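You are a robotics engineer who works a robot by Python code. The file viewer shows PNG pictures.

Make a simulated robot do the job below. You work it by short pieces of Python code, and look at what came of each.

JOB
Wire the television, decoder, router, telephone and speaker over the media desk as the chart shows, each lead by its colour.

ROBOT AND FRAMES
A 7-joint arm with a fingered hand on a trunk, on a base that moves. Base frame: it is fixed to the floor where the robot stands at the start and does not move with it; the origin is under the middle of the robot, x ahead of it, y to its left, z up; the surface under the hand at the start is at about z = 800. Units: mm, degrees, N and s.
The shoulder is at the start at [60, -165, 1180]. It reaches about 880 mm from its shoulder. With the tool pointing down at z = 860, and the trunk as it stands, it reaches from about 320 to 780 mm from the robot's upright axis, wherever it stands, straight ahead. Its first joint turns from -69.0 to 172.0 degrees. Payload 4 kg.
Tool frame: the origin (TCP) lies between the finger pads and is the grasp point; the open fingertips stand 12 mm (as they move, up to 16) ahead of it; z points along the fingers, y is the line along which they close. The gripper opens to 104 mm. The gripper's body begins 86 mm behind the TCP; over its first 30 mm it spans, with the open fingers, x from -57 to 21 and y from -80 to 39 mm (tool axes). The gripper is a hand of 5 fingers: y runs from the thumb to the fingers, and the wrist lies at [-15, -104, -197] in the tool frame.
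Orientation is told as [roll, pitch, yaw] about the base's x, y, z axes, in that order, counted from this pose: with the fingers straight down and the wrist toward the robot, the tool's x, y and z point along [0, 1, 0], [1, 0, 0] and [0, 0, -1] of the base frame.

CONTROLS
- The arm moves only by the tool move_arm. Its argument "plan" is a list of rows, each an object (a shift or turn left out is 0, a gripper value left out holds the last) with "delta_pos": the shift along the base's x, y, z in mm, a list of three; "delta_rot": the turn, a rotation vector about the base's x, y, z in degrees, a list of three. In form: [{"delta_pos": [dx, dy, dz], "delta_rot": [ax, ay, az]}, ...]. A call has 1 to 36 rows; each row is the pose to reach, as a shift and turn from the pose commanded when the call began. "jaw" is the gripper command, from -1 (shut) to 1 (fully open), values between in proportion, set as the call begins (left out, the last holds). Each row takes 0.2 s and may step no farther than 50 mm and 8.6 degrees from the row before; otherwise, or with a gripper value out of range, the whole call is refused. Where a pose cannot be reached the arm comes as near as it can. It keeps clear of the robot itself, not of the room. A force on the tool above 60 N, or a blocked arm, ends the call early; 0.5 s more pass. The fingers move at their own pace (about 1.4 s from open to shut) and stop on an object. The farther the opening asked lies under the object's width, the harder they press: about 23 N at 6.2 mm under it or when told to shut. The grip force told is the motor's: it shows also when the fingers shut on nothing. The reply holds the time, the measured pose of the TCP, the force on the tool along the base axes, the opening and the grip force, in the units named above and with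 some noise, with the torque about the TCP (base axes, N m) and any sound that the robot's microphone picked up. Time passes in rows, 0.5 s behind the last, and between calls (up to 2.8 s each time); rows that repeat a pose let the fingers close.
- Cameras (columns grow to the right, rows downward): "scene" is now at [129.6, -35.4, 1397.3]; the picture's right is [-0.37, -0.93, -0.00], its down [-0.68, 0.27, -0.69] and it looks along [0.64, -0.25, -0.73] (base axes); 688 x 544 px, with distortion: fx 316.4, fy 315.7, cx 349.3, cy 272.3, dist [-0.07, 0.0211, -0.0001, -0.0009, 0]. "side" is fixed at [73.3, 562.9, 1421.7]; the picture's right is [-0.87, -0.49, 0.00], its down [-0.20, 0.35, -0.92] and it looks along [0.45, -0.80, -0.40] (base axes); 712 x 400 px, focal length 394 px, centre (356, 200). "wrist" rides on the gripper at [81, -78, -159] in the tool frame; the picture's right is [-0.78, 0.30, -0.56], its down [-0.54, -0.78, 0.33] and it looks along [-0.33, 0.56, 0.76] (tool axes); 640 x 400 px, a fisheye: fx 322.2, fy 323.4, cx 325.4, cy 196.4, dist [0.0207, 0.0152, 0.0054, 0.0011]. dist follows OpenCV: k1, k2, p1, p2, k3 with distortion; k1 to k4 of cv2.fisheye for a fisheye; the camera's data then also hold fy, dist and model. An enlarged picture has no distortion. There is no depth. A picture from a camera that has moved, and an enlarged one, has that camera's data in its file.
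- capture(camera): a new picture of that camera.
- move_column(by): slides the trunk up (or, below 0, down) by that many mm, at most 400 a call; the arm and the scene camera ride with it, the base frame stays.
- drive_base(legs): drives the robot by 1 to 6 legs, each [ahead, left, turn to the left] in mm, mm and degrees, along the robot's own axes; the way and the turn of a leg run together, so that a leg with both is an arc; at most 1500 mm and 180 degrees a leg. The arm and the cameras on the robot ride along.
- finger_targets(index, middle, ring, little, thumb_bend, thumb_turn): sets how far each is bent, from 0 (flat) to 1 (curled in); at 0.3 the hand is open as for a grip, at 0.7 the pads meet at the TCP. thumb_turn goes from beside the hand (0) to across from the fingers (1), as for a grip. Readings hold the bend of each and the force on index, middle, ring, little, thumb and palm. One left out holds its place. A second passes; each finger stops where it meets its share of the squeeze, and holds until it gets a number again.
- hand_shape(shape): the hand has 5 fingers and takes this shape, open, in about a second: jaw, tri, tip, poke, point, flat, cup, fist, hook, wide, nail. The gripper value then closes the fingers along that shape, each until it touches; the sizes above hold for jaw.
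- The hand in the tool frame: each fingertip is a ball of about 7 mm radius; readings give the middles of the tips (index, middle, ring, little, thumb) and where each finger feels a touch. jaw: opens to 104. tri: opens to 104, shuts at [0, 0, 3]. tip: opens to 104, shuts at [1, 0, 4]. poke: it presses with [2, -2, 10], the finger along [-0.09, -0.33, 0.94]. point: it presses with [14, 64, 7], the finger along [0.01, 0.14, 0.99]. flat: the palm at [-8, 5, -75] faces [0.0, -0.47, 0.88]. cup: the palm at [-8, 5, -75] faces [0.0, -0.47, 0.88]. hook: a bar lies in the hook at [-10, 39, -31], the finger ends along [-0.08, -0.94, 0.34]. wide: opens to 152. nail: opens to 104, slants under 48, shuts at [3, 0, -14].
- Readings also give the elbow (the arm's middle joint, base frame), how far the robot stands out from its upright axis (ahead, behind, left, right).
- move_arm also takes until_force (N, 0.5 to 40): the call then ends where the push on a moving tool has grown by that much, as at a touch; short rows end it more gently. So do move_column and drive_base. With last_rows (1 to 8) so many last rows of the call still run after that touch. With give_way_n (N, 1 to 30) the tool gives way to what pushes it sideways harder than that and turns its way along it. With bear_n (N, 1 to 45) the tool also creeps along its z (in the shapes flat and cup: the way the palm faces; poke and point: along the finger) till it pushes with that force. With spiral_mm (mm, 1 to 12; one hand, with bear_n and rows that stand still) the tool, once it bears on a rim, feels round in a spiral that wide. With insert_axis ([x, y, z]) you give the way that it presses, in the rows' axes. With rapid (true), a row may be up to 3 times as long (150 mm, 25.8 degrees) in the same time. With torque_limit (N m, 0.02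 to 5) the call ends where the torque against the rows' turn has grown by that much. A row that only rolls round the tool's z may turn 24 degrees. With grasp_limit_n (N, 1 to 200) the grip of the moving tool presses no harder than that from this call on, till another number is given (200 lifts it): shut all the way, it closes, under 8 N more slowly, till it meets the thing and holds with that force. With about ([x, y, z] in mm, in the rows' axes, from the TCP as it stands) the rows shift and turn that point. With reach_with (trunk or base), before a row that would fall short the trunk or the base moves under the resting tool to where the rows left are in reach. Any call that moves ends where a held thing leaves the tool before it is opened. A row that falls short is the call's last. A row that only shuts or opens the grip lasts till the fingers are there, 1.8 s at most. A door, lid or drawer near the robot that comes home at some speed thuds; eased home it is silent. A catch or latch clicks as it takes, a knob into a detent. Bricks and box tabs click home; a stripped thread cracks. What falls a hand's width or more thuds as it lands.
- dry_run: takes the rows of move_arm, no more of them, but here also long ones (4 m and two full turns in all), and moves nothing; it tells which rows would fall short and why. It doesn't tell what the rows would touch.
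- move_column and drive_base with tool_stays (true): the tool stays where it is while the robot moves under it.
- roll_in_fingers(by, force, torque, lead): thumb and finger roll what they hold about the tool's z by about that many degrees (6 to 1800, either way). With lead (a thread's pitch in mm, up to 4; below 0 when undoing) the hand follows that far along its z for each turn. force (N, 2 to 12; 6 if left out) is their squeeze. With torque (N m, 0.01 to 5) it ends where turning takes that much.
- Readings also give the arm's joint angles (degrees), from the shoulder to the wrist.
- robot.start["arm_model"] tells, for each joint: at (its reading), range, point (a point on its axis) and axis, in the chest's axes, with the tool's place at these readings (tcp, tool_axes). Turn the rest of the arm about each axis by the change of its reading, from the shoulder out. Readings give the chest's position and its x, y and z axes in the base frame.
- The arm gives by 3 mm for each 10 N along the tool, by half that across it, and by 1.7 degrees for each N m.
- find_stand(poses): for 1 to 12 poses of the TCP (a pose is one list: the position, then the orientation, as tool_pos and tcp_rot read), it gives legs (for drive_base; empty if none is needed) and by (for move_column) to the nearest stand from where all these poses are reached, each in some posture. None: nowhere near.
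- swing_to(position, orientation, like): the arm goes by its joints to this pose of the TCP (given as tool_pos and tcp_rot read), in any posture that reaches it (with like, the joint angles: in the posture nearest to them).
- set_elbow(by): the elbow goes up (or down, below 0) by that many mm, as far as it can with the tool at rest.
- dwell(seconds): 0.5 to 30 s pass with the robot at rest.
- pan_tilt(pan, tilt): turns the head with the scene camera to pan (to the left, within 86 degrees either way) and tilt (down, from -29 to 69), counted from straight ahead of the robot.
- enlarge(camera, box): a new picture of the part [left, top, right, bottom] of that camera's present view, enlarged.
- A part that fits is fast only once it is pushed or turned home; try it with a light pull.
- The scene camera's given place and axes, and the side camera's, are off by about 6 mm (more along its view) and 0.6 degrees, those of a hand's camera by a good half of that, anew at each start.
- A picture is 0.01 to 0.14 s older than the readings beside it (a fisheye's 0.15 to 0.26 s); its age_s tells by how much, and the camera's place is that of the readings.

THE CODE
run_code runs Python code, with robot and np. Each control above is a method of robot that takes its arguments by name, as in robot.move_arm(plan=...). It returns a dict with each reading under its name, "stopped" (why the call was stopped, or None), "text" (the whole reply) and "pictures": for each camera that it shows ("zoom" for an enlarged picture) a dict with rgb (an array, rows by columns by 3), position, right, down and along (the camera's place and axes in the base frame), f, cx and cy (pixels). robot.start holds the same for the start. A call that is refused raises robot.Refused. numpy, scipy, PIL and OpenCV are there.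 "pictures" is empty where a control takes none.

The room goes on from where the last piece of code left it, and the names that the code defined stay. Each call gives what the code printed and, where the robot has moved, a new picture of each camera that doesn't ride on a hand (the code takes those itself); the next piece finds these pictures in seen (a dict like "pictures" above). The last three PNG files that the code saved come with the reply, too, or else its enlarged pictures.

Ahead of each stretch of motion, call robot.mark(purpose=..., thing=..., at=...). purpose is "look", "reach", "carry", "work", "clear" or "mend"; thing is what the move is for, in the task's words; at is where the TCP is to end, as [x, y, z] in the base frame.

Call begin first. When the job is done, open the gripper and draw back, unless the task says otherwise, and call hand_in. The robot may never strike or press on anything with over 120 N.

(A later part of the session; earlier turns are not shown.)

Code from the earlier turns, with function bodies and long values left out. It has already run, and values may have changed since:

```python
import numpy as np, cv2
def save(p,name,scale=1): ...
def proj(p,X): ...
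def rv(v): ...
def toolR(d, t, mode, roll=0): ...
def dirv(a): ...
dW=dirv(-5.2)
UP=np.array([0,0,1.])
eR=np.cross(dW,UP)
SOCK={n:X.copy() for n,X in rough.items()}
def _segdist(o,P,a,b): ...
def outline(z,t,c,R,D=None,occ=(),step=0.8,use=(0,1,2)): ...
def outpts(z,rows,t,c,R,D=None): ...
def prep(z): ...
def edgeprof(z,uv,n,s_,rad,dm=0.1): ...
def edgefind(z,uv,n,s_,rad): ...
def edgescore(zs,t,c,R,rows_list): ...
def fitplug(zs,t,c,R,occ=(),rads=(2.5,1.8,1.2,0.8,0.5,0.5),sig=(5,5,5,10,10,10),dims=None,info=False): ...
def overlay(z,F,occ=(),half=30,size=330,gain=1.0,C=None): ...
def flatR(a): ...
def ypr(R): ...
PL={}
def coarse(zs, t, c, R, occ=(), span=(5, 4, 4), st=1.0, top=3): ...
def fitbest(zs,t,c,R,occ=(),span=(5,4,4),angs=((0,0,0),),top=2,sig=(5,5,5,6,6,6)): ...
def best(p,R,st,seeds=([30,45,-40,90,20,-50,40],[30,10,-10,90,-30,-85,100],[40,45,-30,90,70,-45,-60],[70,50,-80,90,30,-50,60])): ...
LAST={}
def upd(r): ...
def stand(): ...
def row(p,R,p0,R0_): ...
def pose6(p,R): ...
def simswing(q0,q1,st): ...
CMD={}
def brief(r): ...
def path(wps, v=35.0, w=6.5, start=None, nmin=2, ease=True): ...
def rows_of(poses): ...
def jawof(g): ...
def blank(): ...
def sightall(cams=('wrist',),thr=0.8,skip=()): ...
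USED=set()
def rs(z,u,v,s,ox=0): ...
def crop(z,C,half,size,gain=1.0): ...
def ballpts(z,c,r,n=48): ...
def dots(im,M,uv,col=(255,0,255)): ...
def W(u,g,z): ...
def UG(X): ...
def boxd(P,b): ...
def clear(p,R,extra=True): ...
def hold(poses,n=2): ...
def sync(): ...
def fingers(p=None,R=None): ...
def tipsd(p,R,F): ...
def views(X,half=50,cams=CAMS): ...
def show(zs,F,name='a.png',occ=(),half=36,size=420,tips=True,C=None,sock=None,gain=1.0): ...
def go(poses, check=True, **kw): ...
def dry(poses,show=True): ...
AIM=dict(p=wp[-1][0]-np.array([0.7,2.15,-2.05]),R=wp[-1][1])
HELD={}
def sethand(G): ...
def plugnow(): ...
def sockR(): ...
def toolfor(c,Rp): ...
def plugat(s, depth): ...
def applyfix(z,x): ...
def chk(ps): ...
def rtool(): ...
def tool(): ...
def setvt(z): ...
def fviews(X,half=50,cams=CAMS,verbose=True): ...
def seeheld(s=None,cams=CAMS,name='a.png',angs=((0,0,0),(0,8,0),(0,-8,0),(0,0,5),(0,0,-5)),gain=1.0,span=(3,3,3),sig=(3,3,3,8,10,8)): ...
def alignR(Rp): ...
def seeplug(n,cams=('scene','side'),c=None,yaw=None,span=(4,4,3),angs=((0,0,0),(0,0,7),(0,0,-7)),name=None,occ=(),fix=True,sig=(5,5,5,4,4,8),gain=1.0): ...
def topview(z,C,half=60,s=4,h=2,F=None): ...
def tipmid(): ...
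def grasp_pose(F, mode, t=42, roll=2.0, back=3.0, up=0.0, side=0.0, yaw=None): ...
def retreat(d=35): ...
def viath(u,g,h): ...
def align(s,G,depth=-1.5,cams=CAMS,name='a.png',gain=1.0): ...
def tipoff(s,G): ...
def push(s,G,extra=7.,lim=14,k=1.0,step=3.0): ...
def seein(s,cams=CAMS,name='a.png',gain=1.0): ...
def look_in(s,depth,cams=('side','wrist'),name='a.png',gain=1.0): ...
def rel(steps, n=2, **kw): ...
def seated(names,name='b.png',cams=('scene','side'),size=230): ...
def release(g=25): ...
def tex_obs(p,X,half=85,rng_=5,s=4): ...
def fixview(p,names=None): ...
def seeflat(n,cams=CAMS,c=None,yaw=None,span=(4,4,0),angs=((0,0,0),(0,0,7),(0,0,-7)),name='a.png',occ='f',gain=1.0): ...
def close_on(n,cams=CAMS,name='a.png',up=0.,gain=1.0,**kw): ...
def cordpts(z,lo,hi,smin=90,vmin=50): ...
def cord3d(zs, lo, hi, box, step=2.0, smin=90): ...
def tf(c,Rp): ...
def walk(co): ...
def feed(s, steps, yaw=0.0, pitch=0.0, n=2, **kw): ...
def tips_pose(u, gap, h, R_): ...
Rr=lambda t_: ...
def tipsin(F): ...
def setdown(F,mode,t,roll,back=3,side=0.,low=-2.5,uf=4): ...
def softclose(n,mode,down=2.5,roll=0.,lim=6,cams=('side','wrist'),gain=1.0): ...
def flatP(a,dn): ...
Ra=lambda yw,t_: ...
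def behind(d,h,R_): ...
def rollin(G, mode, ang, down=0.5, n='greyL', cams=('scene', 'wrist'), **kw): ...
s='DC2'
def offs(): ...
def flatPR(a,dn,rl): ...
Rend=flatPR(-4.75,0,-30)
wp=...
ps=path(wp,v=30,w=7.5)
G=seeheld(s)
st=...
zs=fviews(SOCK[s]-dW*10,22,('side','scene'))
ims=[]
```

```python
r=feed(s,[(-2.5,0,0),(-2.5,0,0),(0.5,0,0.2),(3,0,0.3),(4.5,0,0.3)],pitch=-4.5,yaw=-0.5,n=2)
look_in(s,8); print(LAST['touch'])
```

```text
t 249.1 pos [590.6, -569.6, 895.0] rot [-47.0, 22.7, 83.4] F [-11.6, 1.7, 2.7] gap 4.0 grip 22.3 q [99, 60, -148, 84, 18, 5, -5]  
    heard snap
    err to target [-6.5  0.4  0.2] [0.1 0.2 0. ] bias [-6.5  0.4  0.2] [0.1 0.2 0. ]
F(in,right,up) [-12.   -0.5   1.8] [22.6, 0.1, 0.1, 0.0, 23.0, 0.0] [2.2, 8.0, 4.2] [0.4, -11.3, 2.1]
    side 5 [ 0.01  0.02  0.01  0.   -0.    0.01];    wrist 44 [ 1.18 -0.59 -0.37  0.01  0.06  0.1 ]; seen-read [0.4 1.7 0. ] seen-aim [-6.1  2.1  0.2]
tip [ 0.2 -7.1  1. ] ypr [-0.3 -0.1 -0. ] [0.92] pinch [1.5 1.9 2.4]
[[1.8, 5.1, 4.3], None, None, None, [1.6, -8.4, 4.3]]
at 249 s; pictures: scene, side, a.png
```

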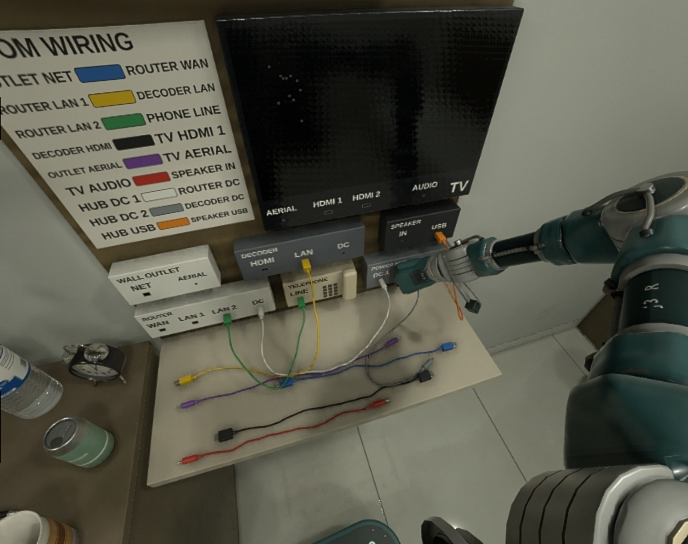

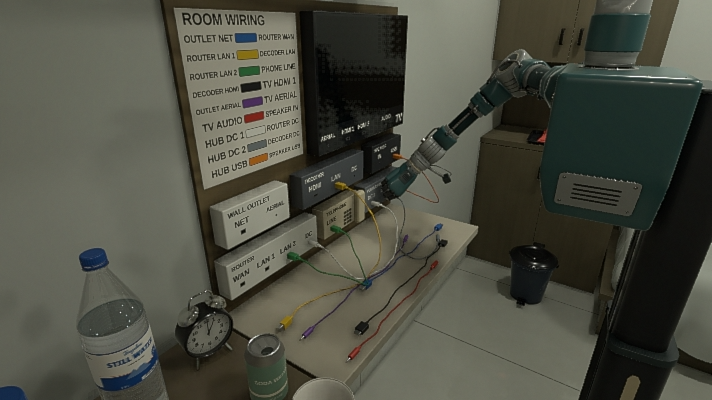

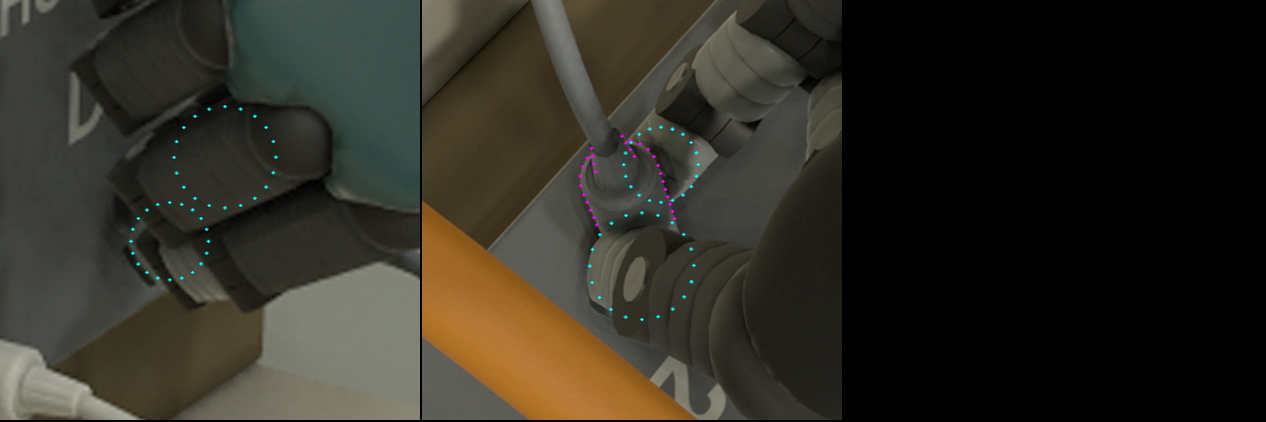

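```python
robot.mark(purpose='work',thing='grey lead, plug in hub DC 2 (light pull)',at=(AIM['p']-dW*9).round().tolist())
r=feed(s,[(-3.5,0,0),(-6.5,0,0),(-9.0,0,-0.3)])
zs=fviews(W(460,200,803),150,('scene','side')); save(np.hstack([topview(z,W(460,190,803),110,3.5) for z in zs]),'b.png')
```

```text
t 250.6 pos [589.8, -570.5, 893.3] rot [-47.3, 22.8, 83.1] F [-1.0, 1.0, 0.4] gap 3.7 grip 9.8 q [100, 61, -147, 86, 18, 5, -6]  
    err to target [ 1.7 -1.3 -1.2] [-0.  -0.1 -0.2] bias [ 1.7 -1.3 -1.2] [-0.  -0.1 -0.2]
F(in,right,up) [-1.3 -0.1 -0.3] [11.4, 0.0, 0.1, 0.0, 10.0, 0.0] [1.0, 9.5, 4.3] [-2.9, -11.5, 2.9]
    scene 5 [-0.05  0.05  0.05 -0.01 -0.01 -0.02];    side 5 [ 0.02  0.02  0.01  0.   -0.    0.01]; seen-read [0. 0. 0.] seen-aim [ 1.7 -1.3 -1.2]
at 251 s; pictures: scene, side, b.png
```

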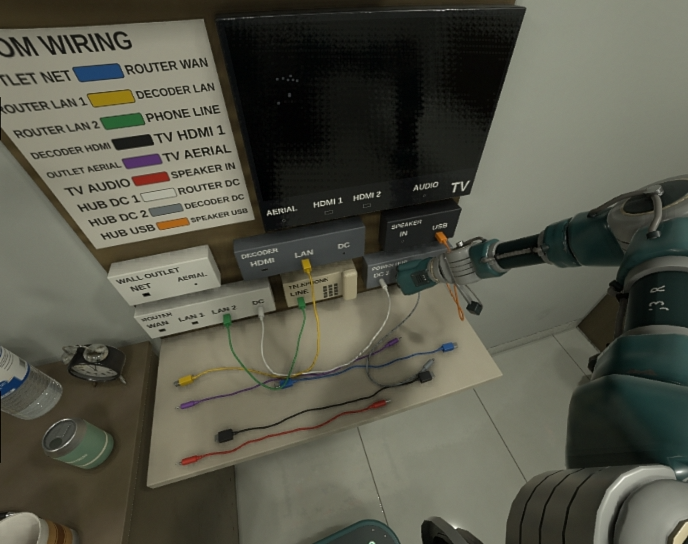

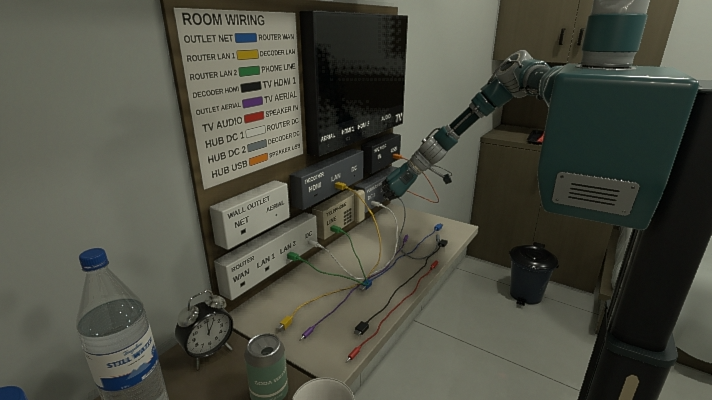

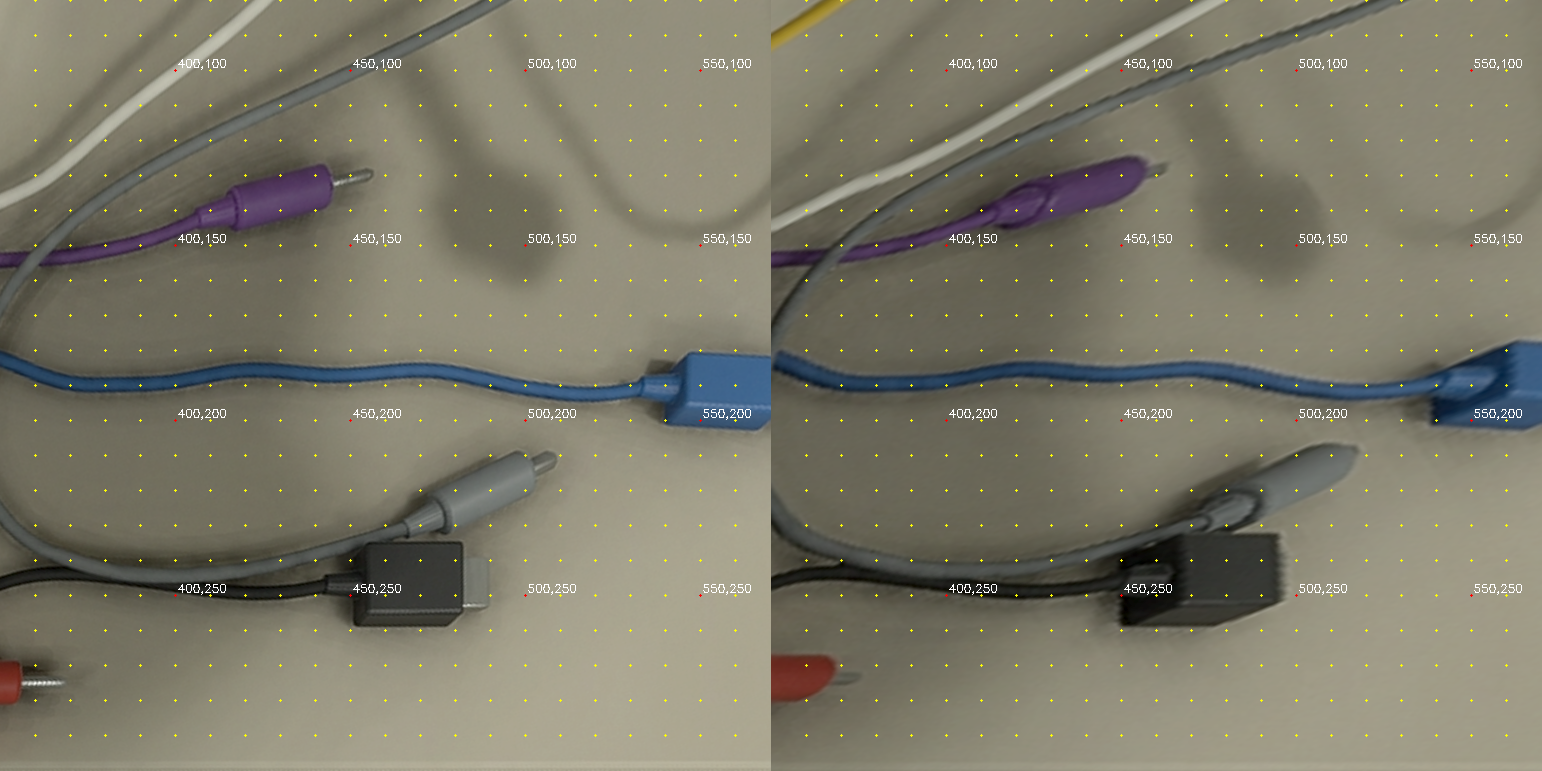

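```python
r=feed(s,[(-1.7,0,0),(-3.2,0,0)])
F=seeflat('greyR',cams=('scene','side'),c=W(489,222,806),yaw=-66,span=(4,4,0),occ=(),name='c.png')
Fb=seeflat('blackR',cams=('scene','side'),c=W(467,247,806),yaw=-95,span=(4,4,0),occ=(),name='b.png')
look_in(s,9)
```

```text
t 251.7 pos [587.3, -570.2, 895.2] rot [-47.5, 22.9, 83.2] F [5.3, -0.5, -0.2] gap 3.6 grip 21.9 q [100, 62, -147, 86, 17, 4, -6]  
    err to target [ 2.4 -1.2  0.7] [-0.2 -0.3  0. ] bias [ 2.4 -1.2  0.7] [-0.2 -0.3  0. ]
F(in,right,up) [ 4.9 -0.7 -0.8] [18.6, 0.1, 0.1, 0.1, 16.8, 0.0] [1.2, 7.2, 3.6] [-3.4, -12.1, 3.1]
    scene 5 [-0.04  0.06  0.08 -0.01 -0.01 -0.02];    side 5 [ 0.02  0.02  0.01  0.   -0.    0.01]; seen-read [0. 0. 0.] seen-aim [ 2.4 -1.2  0.7]
greyR u,gap,z [485.5 222.8 806.1] ypr [-69.4  -0.   -0. ] desk 799.6 [0.86, 0.8] sd [0.11 0.04 0.1  0.01 0.44 0.22]
    scene 5 [-0.04  0.06  0.08 -0.01 -0.01 -0.02];    side 5 [ 0.02  0.02  0.01  0.   -0.    0.01]; seen-read [0. 0. 0.] seen-aim [ 2.4 -1.2  0.7]
blackR u,gap,z [464.8 248.6 805.6] ypr [-94.4  -0.7  -0.7] desk 799.7 [0.95, 0.7] sd [0.08 0.05 0.08 0.6  0.39 0.25]
    side 5 [ 0.02  0.02  0.01  0.   -0.    0.01];    wrist 42 [ 1.21 -1.76  1.01  0.05  0.14  0.06]; seen-read [ 1.   1.7 -0.3] seen-aim [3.3 0.4 0.3]
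tip [-0.2 -9.4  0.5] ypr [ 1.   0.5 -0. ] [0.9] pinch [-1.4  1.   4.8]
at 252 s; pictures: scene, side, c.png, b.png, a.png
```

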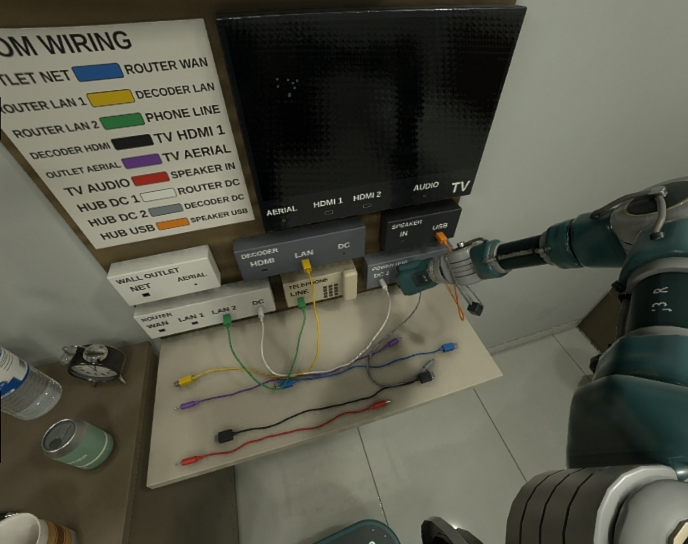

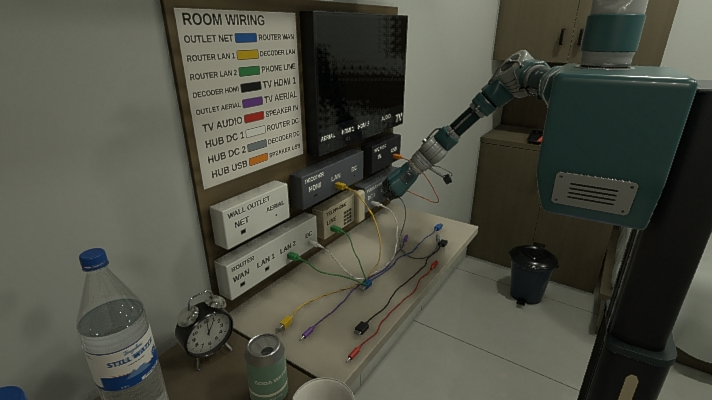

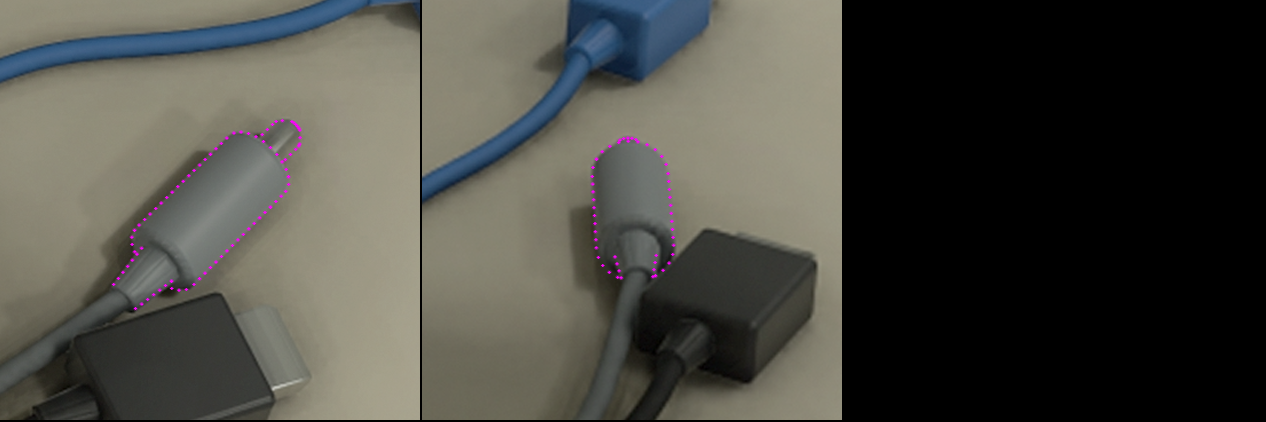

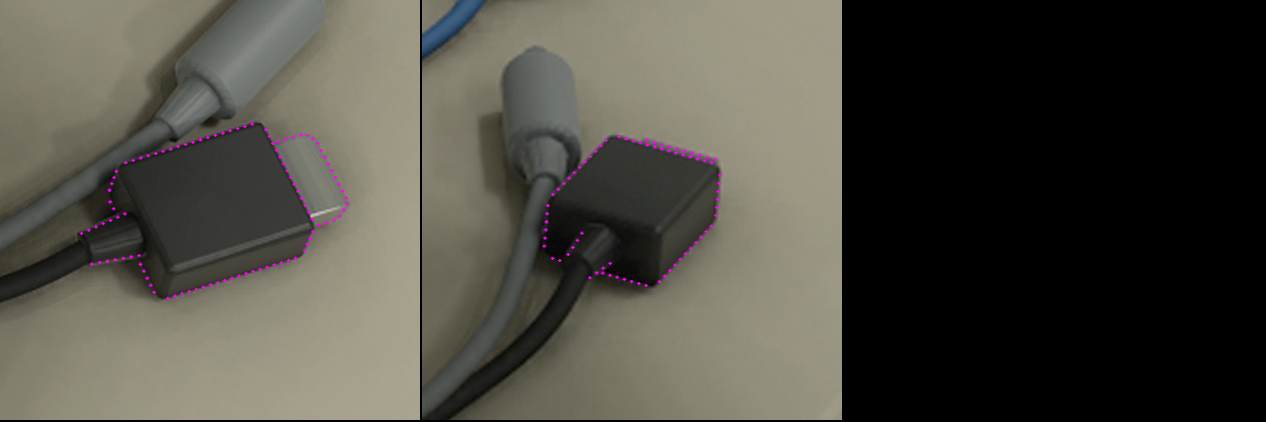

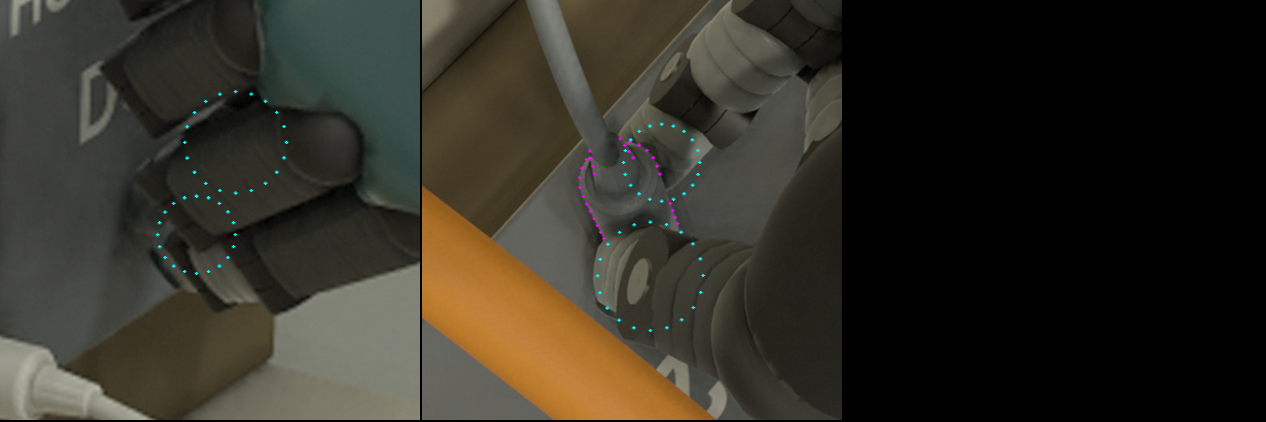

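```python
USED.add('DC2')
robot.mark(purpose='clear',thing='grey lead, plug in hub DC 2',at=retreat(45)[0].round().tolist())
CMD.update(AIM); go([(AIM['p']+dW*2.5,AIM['R'])]*2,jaw=jawof(20),check=False)
F=PL['greyR']
gp=grasp_pose(F,'B',t=51,roll=0,back=-2.5); hv=grasp_pose(F,'B',t=51,roll=0,back=-3,up=13,side=1)
a=retreat(45)
wps=[a,(W(512,130,935),toolR(dirv(-20),46,'B',-15)),(W(495,205,875),toolR(dirv(-55),49,'B',-3)),(hv[0]+UP*16,hv[1]),hv]
ps=path(wps); chk(ps); print(clear(*gp))
robot.mark(purpose='reach',thing='grey lead, free plug',at=gp[0].round().tolist())
go(hold(ps,2))
F=seeflat('greyR')
```

```text
t 252.7 pos [586.9, -571.3, 893.2] rot [-47.3, 22.8, 83.3] F [-1.2, -0.3, 0.3] gap 19.4 grip 0.1 q [99, 61, -147, 86, 18, 4, -6]  
    err to target [-0.5 -2.1 -1.3] [-0.  -0.1  0. ] bias [-0.5 -2.1 -1.3] [-0.  -0.1  0. ]
rows 15 min clearance (13.7, 'plugDC2') desk 21.1
(159.1, 'plugDC1', 8.1)
dry: 17 would fall short: row 6, 13, 14, 15, 16, 17 (row 6: joint 5, 7 at its end (1 is at the shoulder); short by 4.0 mm and 1.0 degrees; another posture of the arm reaches the last pose; with reach_with the robot looks for a place from which the rows are in reach)
Traceback (most recent call last):
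  File "code155", line 10, in <module>
    go(hold(ps,2))
    ~~^^^^^^^^^^^^
RuntimeError: would fall short
at 253 s; pictures: scene, side
```

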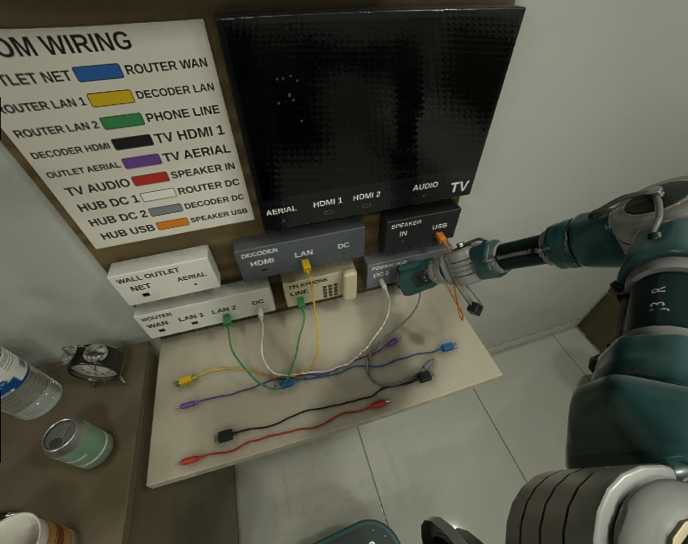

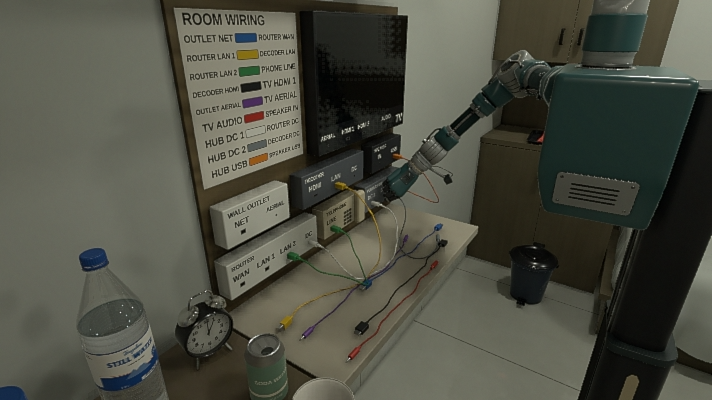

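```python
cands={
'a':[(AIM['p']-dW*25+UP*18,AIM['R']),(W(515,100,915),toolR(dirv(-35),50,'B',-14)),(W(497,190,875),toolR(dirv(-62),50,'B',-3)),(hv[0]+UP*16,hv[1]),hv],
'b':[(AIM['p']-dW*20+UP*18,toolR(dirv(-10),49,'B',-20)),(W(515,85,920),toolR(dirv(-40),50,'B',-8)),(W(500,180,885),toolR(dirv(-65),50,'B',0)),(hv[0]+UP*16,hv[1]),hv],
'c':[(AIM['p']-dW*20+UP*18,toolR(dirv(-12),50,'B',-22)),(W(515,80,915),toolR(dirv(-45),52,'B',-14)),(W(500,180,885),toolR(dirv(-68),51,'B',0)),(hv[0]+UP*16,hv[1]),hv],
'd':[(AIM['p']-dW*20+UP*18,toolR(dirv(-8),50,'B',-14)),(W(505,90,915),toolR(dirv(-25),52,'B',0)),(W(495,180,885),toolR(dirv(-60),51,'B',0)),(hv[0]+UP*16,hv[1]),hv]}
for k,w_ in cands.items():
    ps=path(w_); print(k); chk(ps); dry(hold(ps,2))
blank()
```

```text
a
rows 14 min clearance (13.1, 'plugDC2') desk 21.1
dry: 16 would fall short: row 7, 11, 12, 13, 14, 15, 16 (row 7: joint 5, 7 at its end (1 is at the shoulder); short by 10.0 mm and 3.0 degrees; another posture of the arm reaches the last pose; with reach_with the robot looks for a place from which the rows are in reach)
b
rows 14 min clearance (13.8, 'plugDC2') desk 21.1
dry: 16 every row is in reach
c
rows 15 min clearance (13.6, 'plugDC2') desk 21.1
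dry: 17 every row is in reach
d
rows 15 min clearance (12.9, 'plugDC2') desk 21.1
dry: 17 every row is in reach
at 253 s; pictures: scene, side, z.png
```

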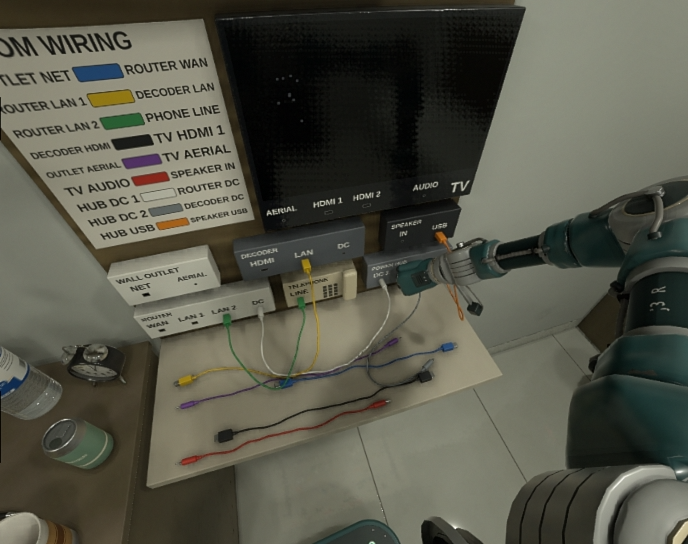

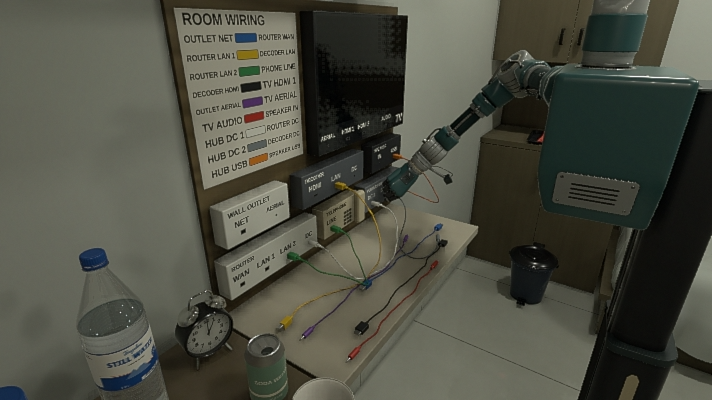

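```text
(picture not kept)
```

```python
ps=path(cands['c']); go(hold(ps,2))
F=seeflat('greyR')
```

```text
t 256.3 pos [387.9, -520.9, 823.5] rot [-51.0, 0.1, 20.8] F [1.1, 0.2, 0.0] gap 20.2 grip 0.0 q [50, 65, -116, 116, -24, -79, 67]  
    err to target [-1.1 -1.8 -0.2] [-0.   0.1  0.2] bias [-1.1 -1.8 -0.2] [-0.   0.1  0.2]
    scene 6 [-0.01  0.04  0.13 -0.01 -0.01 -0.  ];    side 6 [-0.02  0.05 -0.04  0.    0.    0.01];    wrist 17 [ 1.17  0.08 -1.15  0.04  0.04 -0.01]; seen-read [-0.2  1.6  1.5] seen-aim [-1.3 -0.2  1.2]
greyR u,gap,z [486.8 222.  806.3] ypr [-69.3   0.   -0. ] desk 799.8 [0.57, 0.54] sd [0.29 0.07 0.08 0.01 0.46 0.44]
   tips in plug frame [array([ 1.7, 17.2, 16. ]), array([  0.4, -17.6,  16.3])] clear (157.5, 'plugDC1', 22.3)
at 256 s; pictures: scene, side, a.png
```

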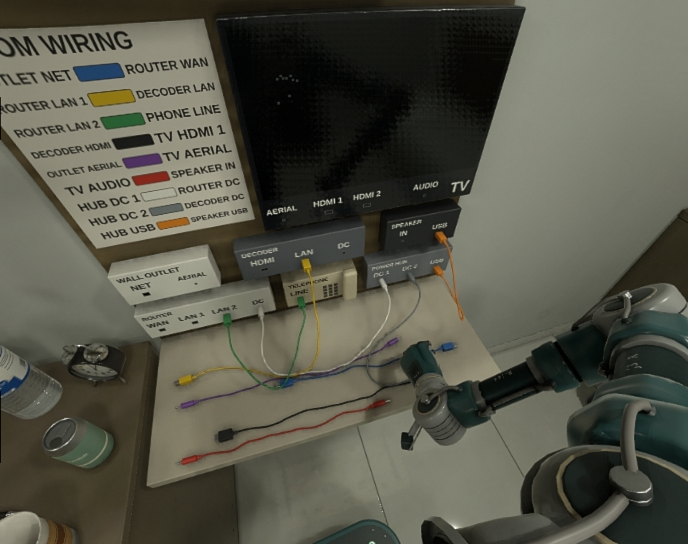

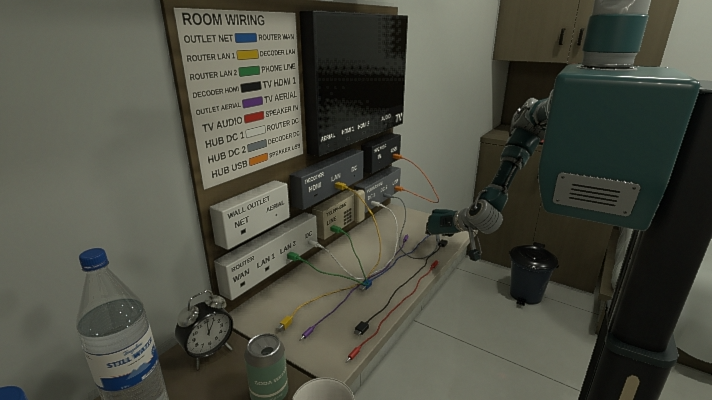

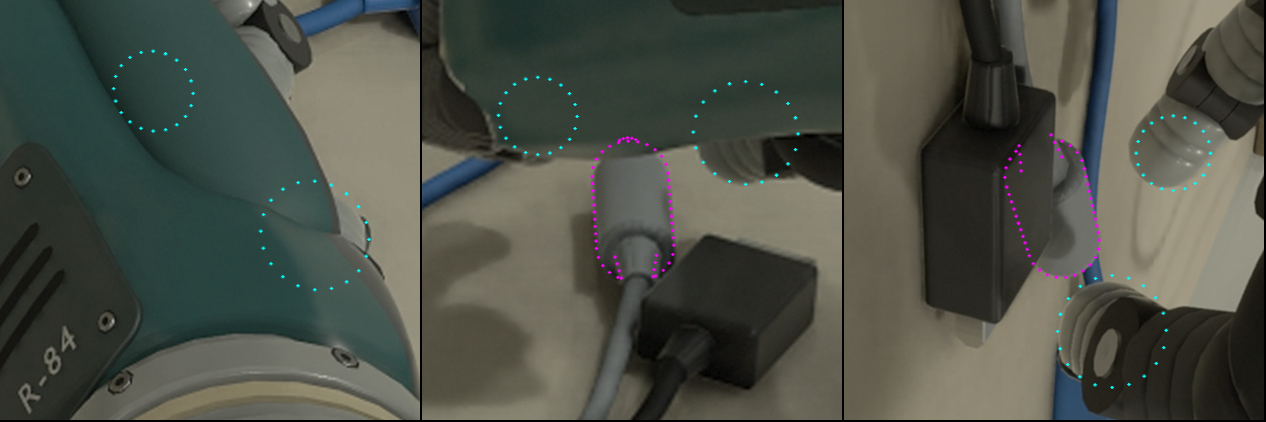

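```python
setdown(F,'B',51,-0.5,back=-1.3,side=0.7)
zs=fviews(F['c'],50,('wrist',)); tipsin(F); print(LAST['touch'])
blank()
```

```text
t 258.6 pos [390.4, -518.4, 809.9] rot [-50.9, -0.6, 20.2] F [0.5, -1.1, 0.4] gap 20.6 grip 0.1 q [50, 63, -117, 113, -25, -80, 70] STOP stopped in row 9: the force on the tool changed by as much as was asked; the commanded pose now lies on the row's line, as far along as the tool got
    err to target [1.5 0.6 1.5] [ 0.1 -0.1 -0.5] bias [0. 0. 0.] [0. 0. 0.]
[0.0, 0.1, 0.0, 0.0, 1.7, 0.0]
    wrist 18 [ 0.18  0.64 -1.64  0.12 -0.12 -0.03]; seen-read [-0.4 -0.1  1.4] seen-aim [-0.4 -0.1  1.4]
tips in plug frame [array([ 1.8, 19.7,  2.5]), array([  1.9, -14.8,   3.3])] forces [0.0, 0.1, 0.0, 0.0, 1.7, 0.0] F [0.5, -1.1, 0.4] [-0.02, -0.1, -0.17] touch-centre [None, array([-4.7, -2.8, -3.7])]
[None, None, None, None, [4.9, -20.5, 2.1]]
at 259 s; pictures: scene, side, z.png
```

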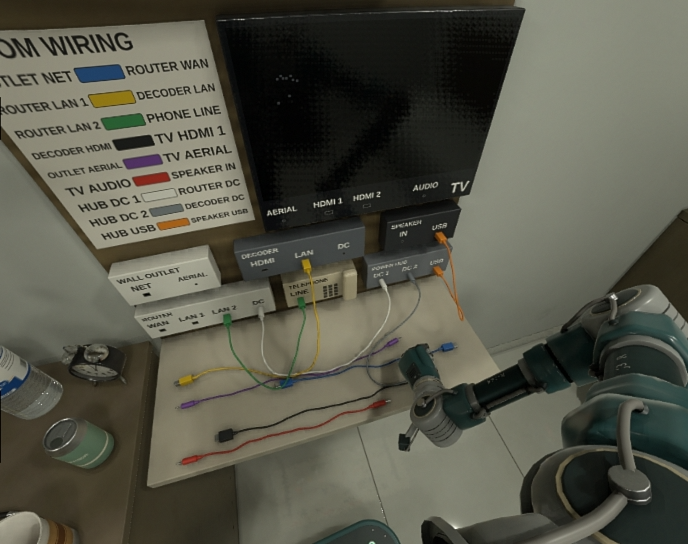

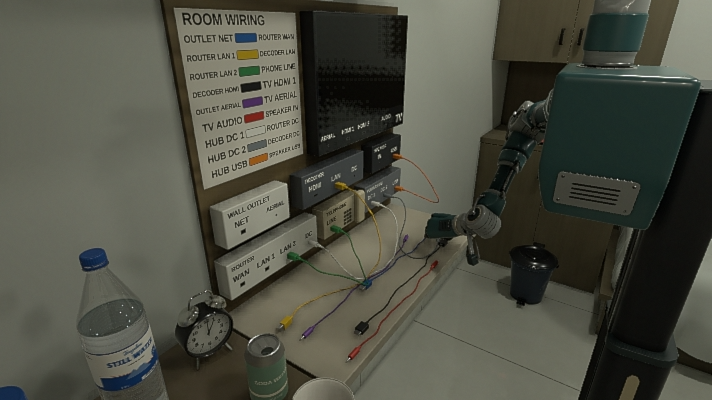

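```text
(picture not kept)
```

```python
robot.mark(purpose='carry',thing='grey lead, plug to decoder DC',at=(SOCK['DDC']-dW*38).round().tolist())
CMD.update(AIM); go([(AIM['p']-UP*0.5,AIM['R'])]*3,jaw=-1,grasp_limit_n=5,check=False); print(LAST['finger forces'])
ax=F['R'][:,0]; FT=np.array(LAST['fingertips']); piv=AIM['p']+AIM['R']@FT[0]; Q=rv(ax*6.5)
m1=(AIM['p']+ax*5+UP*0.3,AIM['R']); m2=(piv+Q@(AIM['p']-piv)+ax*11-UP*1.0,Q@AIM['R']); m3=(m2[0]-UP*1.5,m2[1])
go(hold(path([m1,m2],v=4,w=2.5)+[m3],2))
G=seeplug('greyR',('side','wrist'),F['c']+ax*11+F['R'][:,1]*2,None,(3,3,0),((0,0,0),(0,0,4),(0,0,-4)),'a.png','f',sig=(2,3,0.2,1,1,4)); tipsin(G); sethand(G); offs()
```

```text
t 259.9 pos [391.1, -518.4, 810.6] rot [-51.0, -0.8, 20.3] F [0.8, -0.2, 3.1] gap 7.0 grip 5.0 q [50, 62, -117, 113, -25, -80, 70]  
    err to target [0.7 0.  1.2] [-0.  -0.2  0.1] bias [0.7 0.  1.2] [-0.  -0.2  0.1]
[8.2, 0.0, 0.0, 0.0, 4.9, 0.0]
t 261.9 pos [392.8, -527.6, 808.8] rot [-51.1, -7.2, 20.5] F [-2.7, 3.6, 9.3] gap 6.5 grip 5.0 q [47, 63, -117, 110, -32, -80, 77]  
    err to target [-1.1  1.2  3.2] [-0.2 -0.2  0.3] bias [-1.1  1.2  3.2] [-0.2 -0.2  0.3]
    side 6 [-0.02  0.05 -0.04  0.    0.    0.01];    wrist 26 [ 1.41  0.4  -1.    0.    0.07 -0.02]; seen-read [0.7 0.9 1.1] seen-aim [-0.4  2.1  4.3]
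greyR u,gap,z [492.1 215.8 806.2] ypr [-62.3   0.3  -0. ] desk 799.7 [0.64, 0.49] sd [0.38 0.24 0.1  0.01 0.49 1.14]
tips in plug frame [array([ 3.5, 11.2,  1.8]), array([  3.1, -12.8,   3.2])] forces [6.8, 0.0, 0.0, 0.1, 12.3, 0.0] F [-2.7, 3.6, 9.3] [-1.59, 1.95, 9.11] touch-centre [array([ 1. , -3.9, -0.9]), array([ 2.5,  1.8, -5.2])]
axis beyond nominal pinch 1.02 along -3.1 tip distance 24.0
at 262 s; pictures: scene, side, a.png
```

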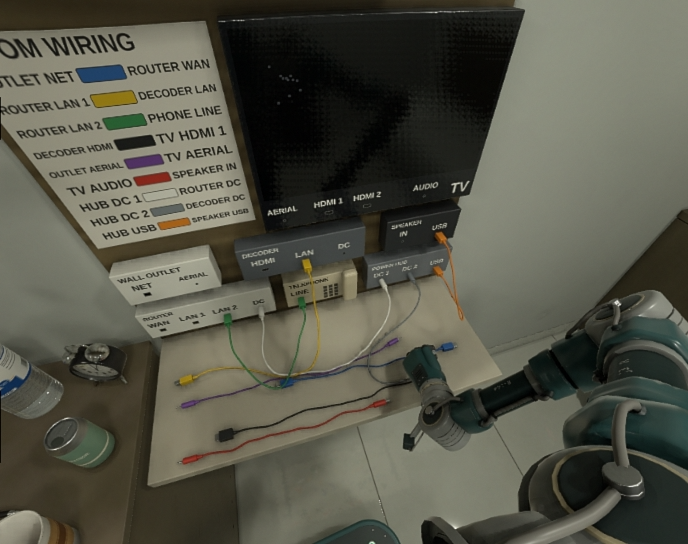

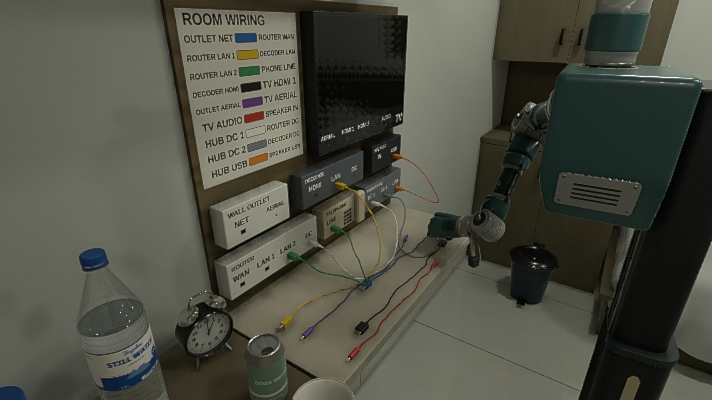

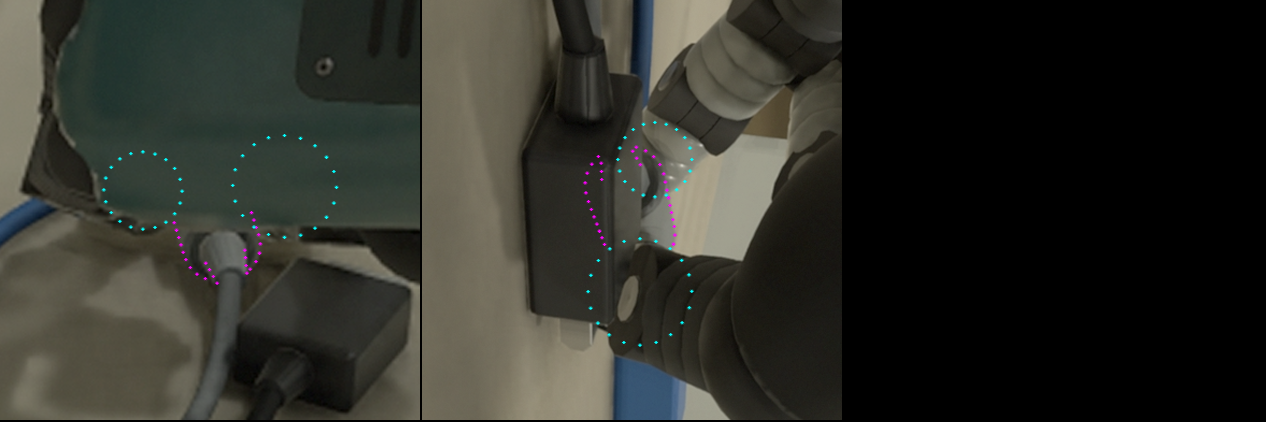

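```python
CMD.update(AIM); s='DDC'
p_,R_=tool(); Rp=flatR(-67.5); HELD.update(t='dc',R=R_.T@Rp); a_=HELD['R'][:,0]; dn=R_.T@(-UP); HELD['c']=np.array([0.3,-0.6,3.9])-a_*3+dn*2.5
c,Rp=plugnow()
wp=[(AIM['p']+UP*16,AIM['R']),toolfor(W(468,185,885),flatR(-55)),toolfor(W(400,130,975),flatR(-32)),toolfor(W(350,68,1011),flatR(-10)),toolfor(plugat(s,-11),sockR())]
ps=[(AIM['p']+UP*1.5,AIM['R'])]+path(wp,v=32,w=7); chk(ps); print(clear(*toolfor(plugat(s,9),sockR())))
go(hold(ps,2),grasp_limit_n=22); G=seeheld(s); tipsin(G); sethand(G); offs()
```

```text
rows 14 min clearance (34.2, 'dec') desk 2.4
(14.2, 'dec', 214.8)
t 265.5 pos [587.1, -393.4, 1018.3] rot [-50.8, -7.1, 83.3] F [-0.2, 0.3, 0.2] gap 6.2 grip 9.7 q [88, 70, -115, 107, -7, 2, 29]  
    err to target [-0.3 -2.1 -1.2] [-0.   0.3 -0.1] bias [-0.3 -2.1 -1.2] [-0.   0.3 -0.1]
    scene 4 [ 0.    0.02  0.03 -0.01 -0.    0.01];    side 5 [-0.    0.02 -0.03 -0.   -0.    0.01];    wrist 40 [ 0.71 -0.61 -1.47 -0.    0.08  0.03]; seen-read [-0.4  1.6  1.1] seen-aim [-0.7 -0.5 -0.1]
plug [ 340.4   34.6 1012.5] moved in hand [-0.   1.8 -1.7] [0.  0.2 1.2] q [0.48, 0.7] sd [0.19 0.15 0.08 0.01 0.41 0.86]
tip to socket (right, gap, up) [-1.77 11.71 -1.94] yaw,pitch,roll [ 1.3 -0.3  0.2]
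tips in plug frame [array([3.3, 8.3, 4.3]), array([  1.1, -11.5,   4.4])] forces [9.9, 0.1, 0.0, 0.0, 9.9, 0.0] F [-0.2, 0.3, 0.2] [0.07, 0.14, -0.25] touch-centre [array([-0.7, -3.4, -0.9]), array([ 1.1,  3.9, -1.8])]
axis beyond nominal pinch 4.42 along -3.0 tip distance 19.9
at 266 s; pictures: scene, side, a.png
```

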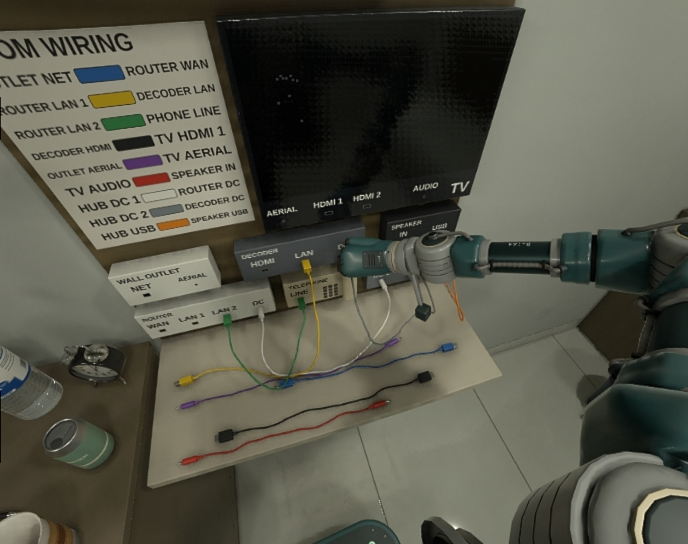

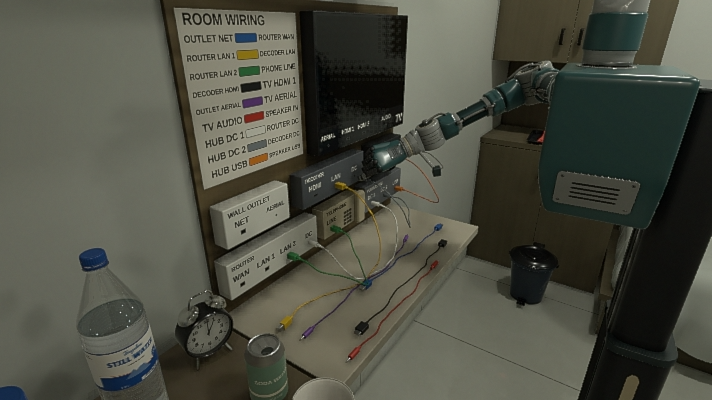

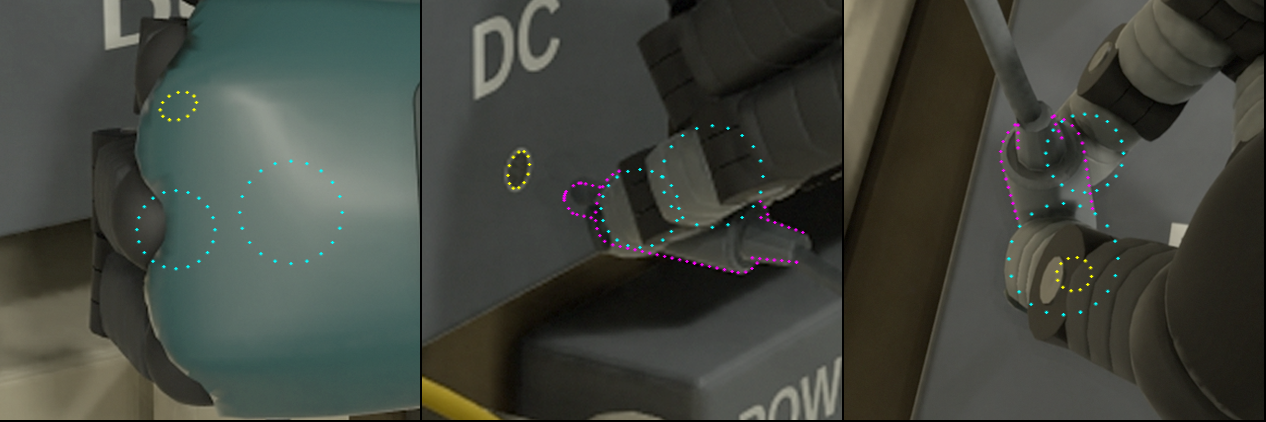

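```python
robot.mark(purpose='work',thing='grey lead, plug into decoder DC',at=(AIM['p']+dW*21+eR*2+UP*2).round().tolist())
st=[(3.5,1.9,2.1),(8.5,2.0,2.3),(13,2.0,2.4),(17.5,2.0,2.9),(21.5,2.0,3.5),(25,2.0,3.9),(26.5,2.0,4.0)]
r=feed(s,st,yaw=-1.3,pitch=0,n=1)
look_in(s,7); print(LAST['touch'])
```

```text
t 267.2 pos [609.0, -394.4, 1022.1] rot [-50.8, -7.2, 82.7] F [-10.5, 0.0, -0.1] gap 4.9 grip 21.5 q [89, 67, -115, 102, -6, 3, 30]  
    heard snap
    err to target [-4.7  0.3 -1.4] [0.1 0.2 0.6] bias [-4.7  0.3 -1.4] [0.1 0.2 0.6]
F(in,right,up) [-10.5   0.9  -0.1] [21.5, 0.1, 0.0, 0.0, 23.5, 0.1] [0.9, 9.2, 3.8] [0.9, -11.0, 3.0]
    side 4 [-0.01  0.01 -0.03 -0.   -0.    0.01];    wrist 36 [ 0.99 -0.68 -1.28 -0.09 -0.04  0.02]; seen-read [-0.4  1.7  0.7] seen-aim [-5.1  2.  -0.8]
tip [-0.7 -9.1 -0.2] ypr [-2.2 -2.4  0. ] [0.59, 0.73] pinch [ 3.1 -1.4  4.9]
[[2.5, 4.8, 3.5], None, None, None, [1.5, -7.3, 4.0]]
at 267 s; pictures: scene, side, a.png
```

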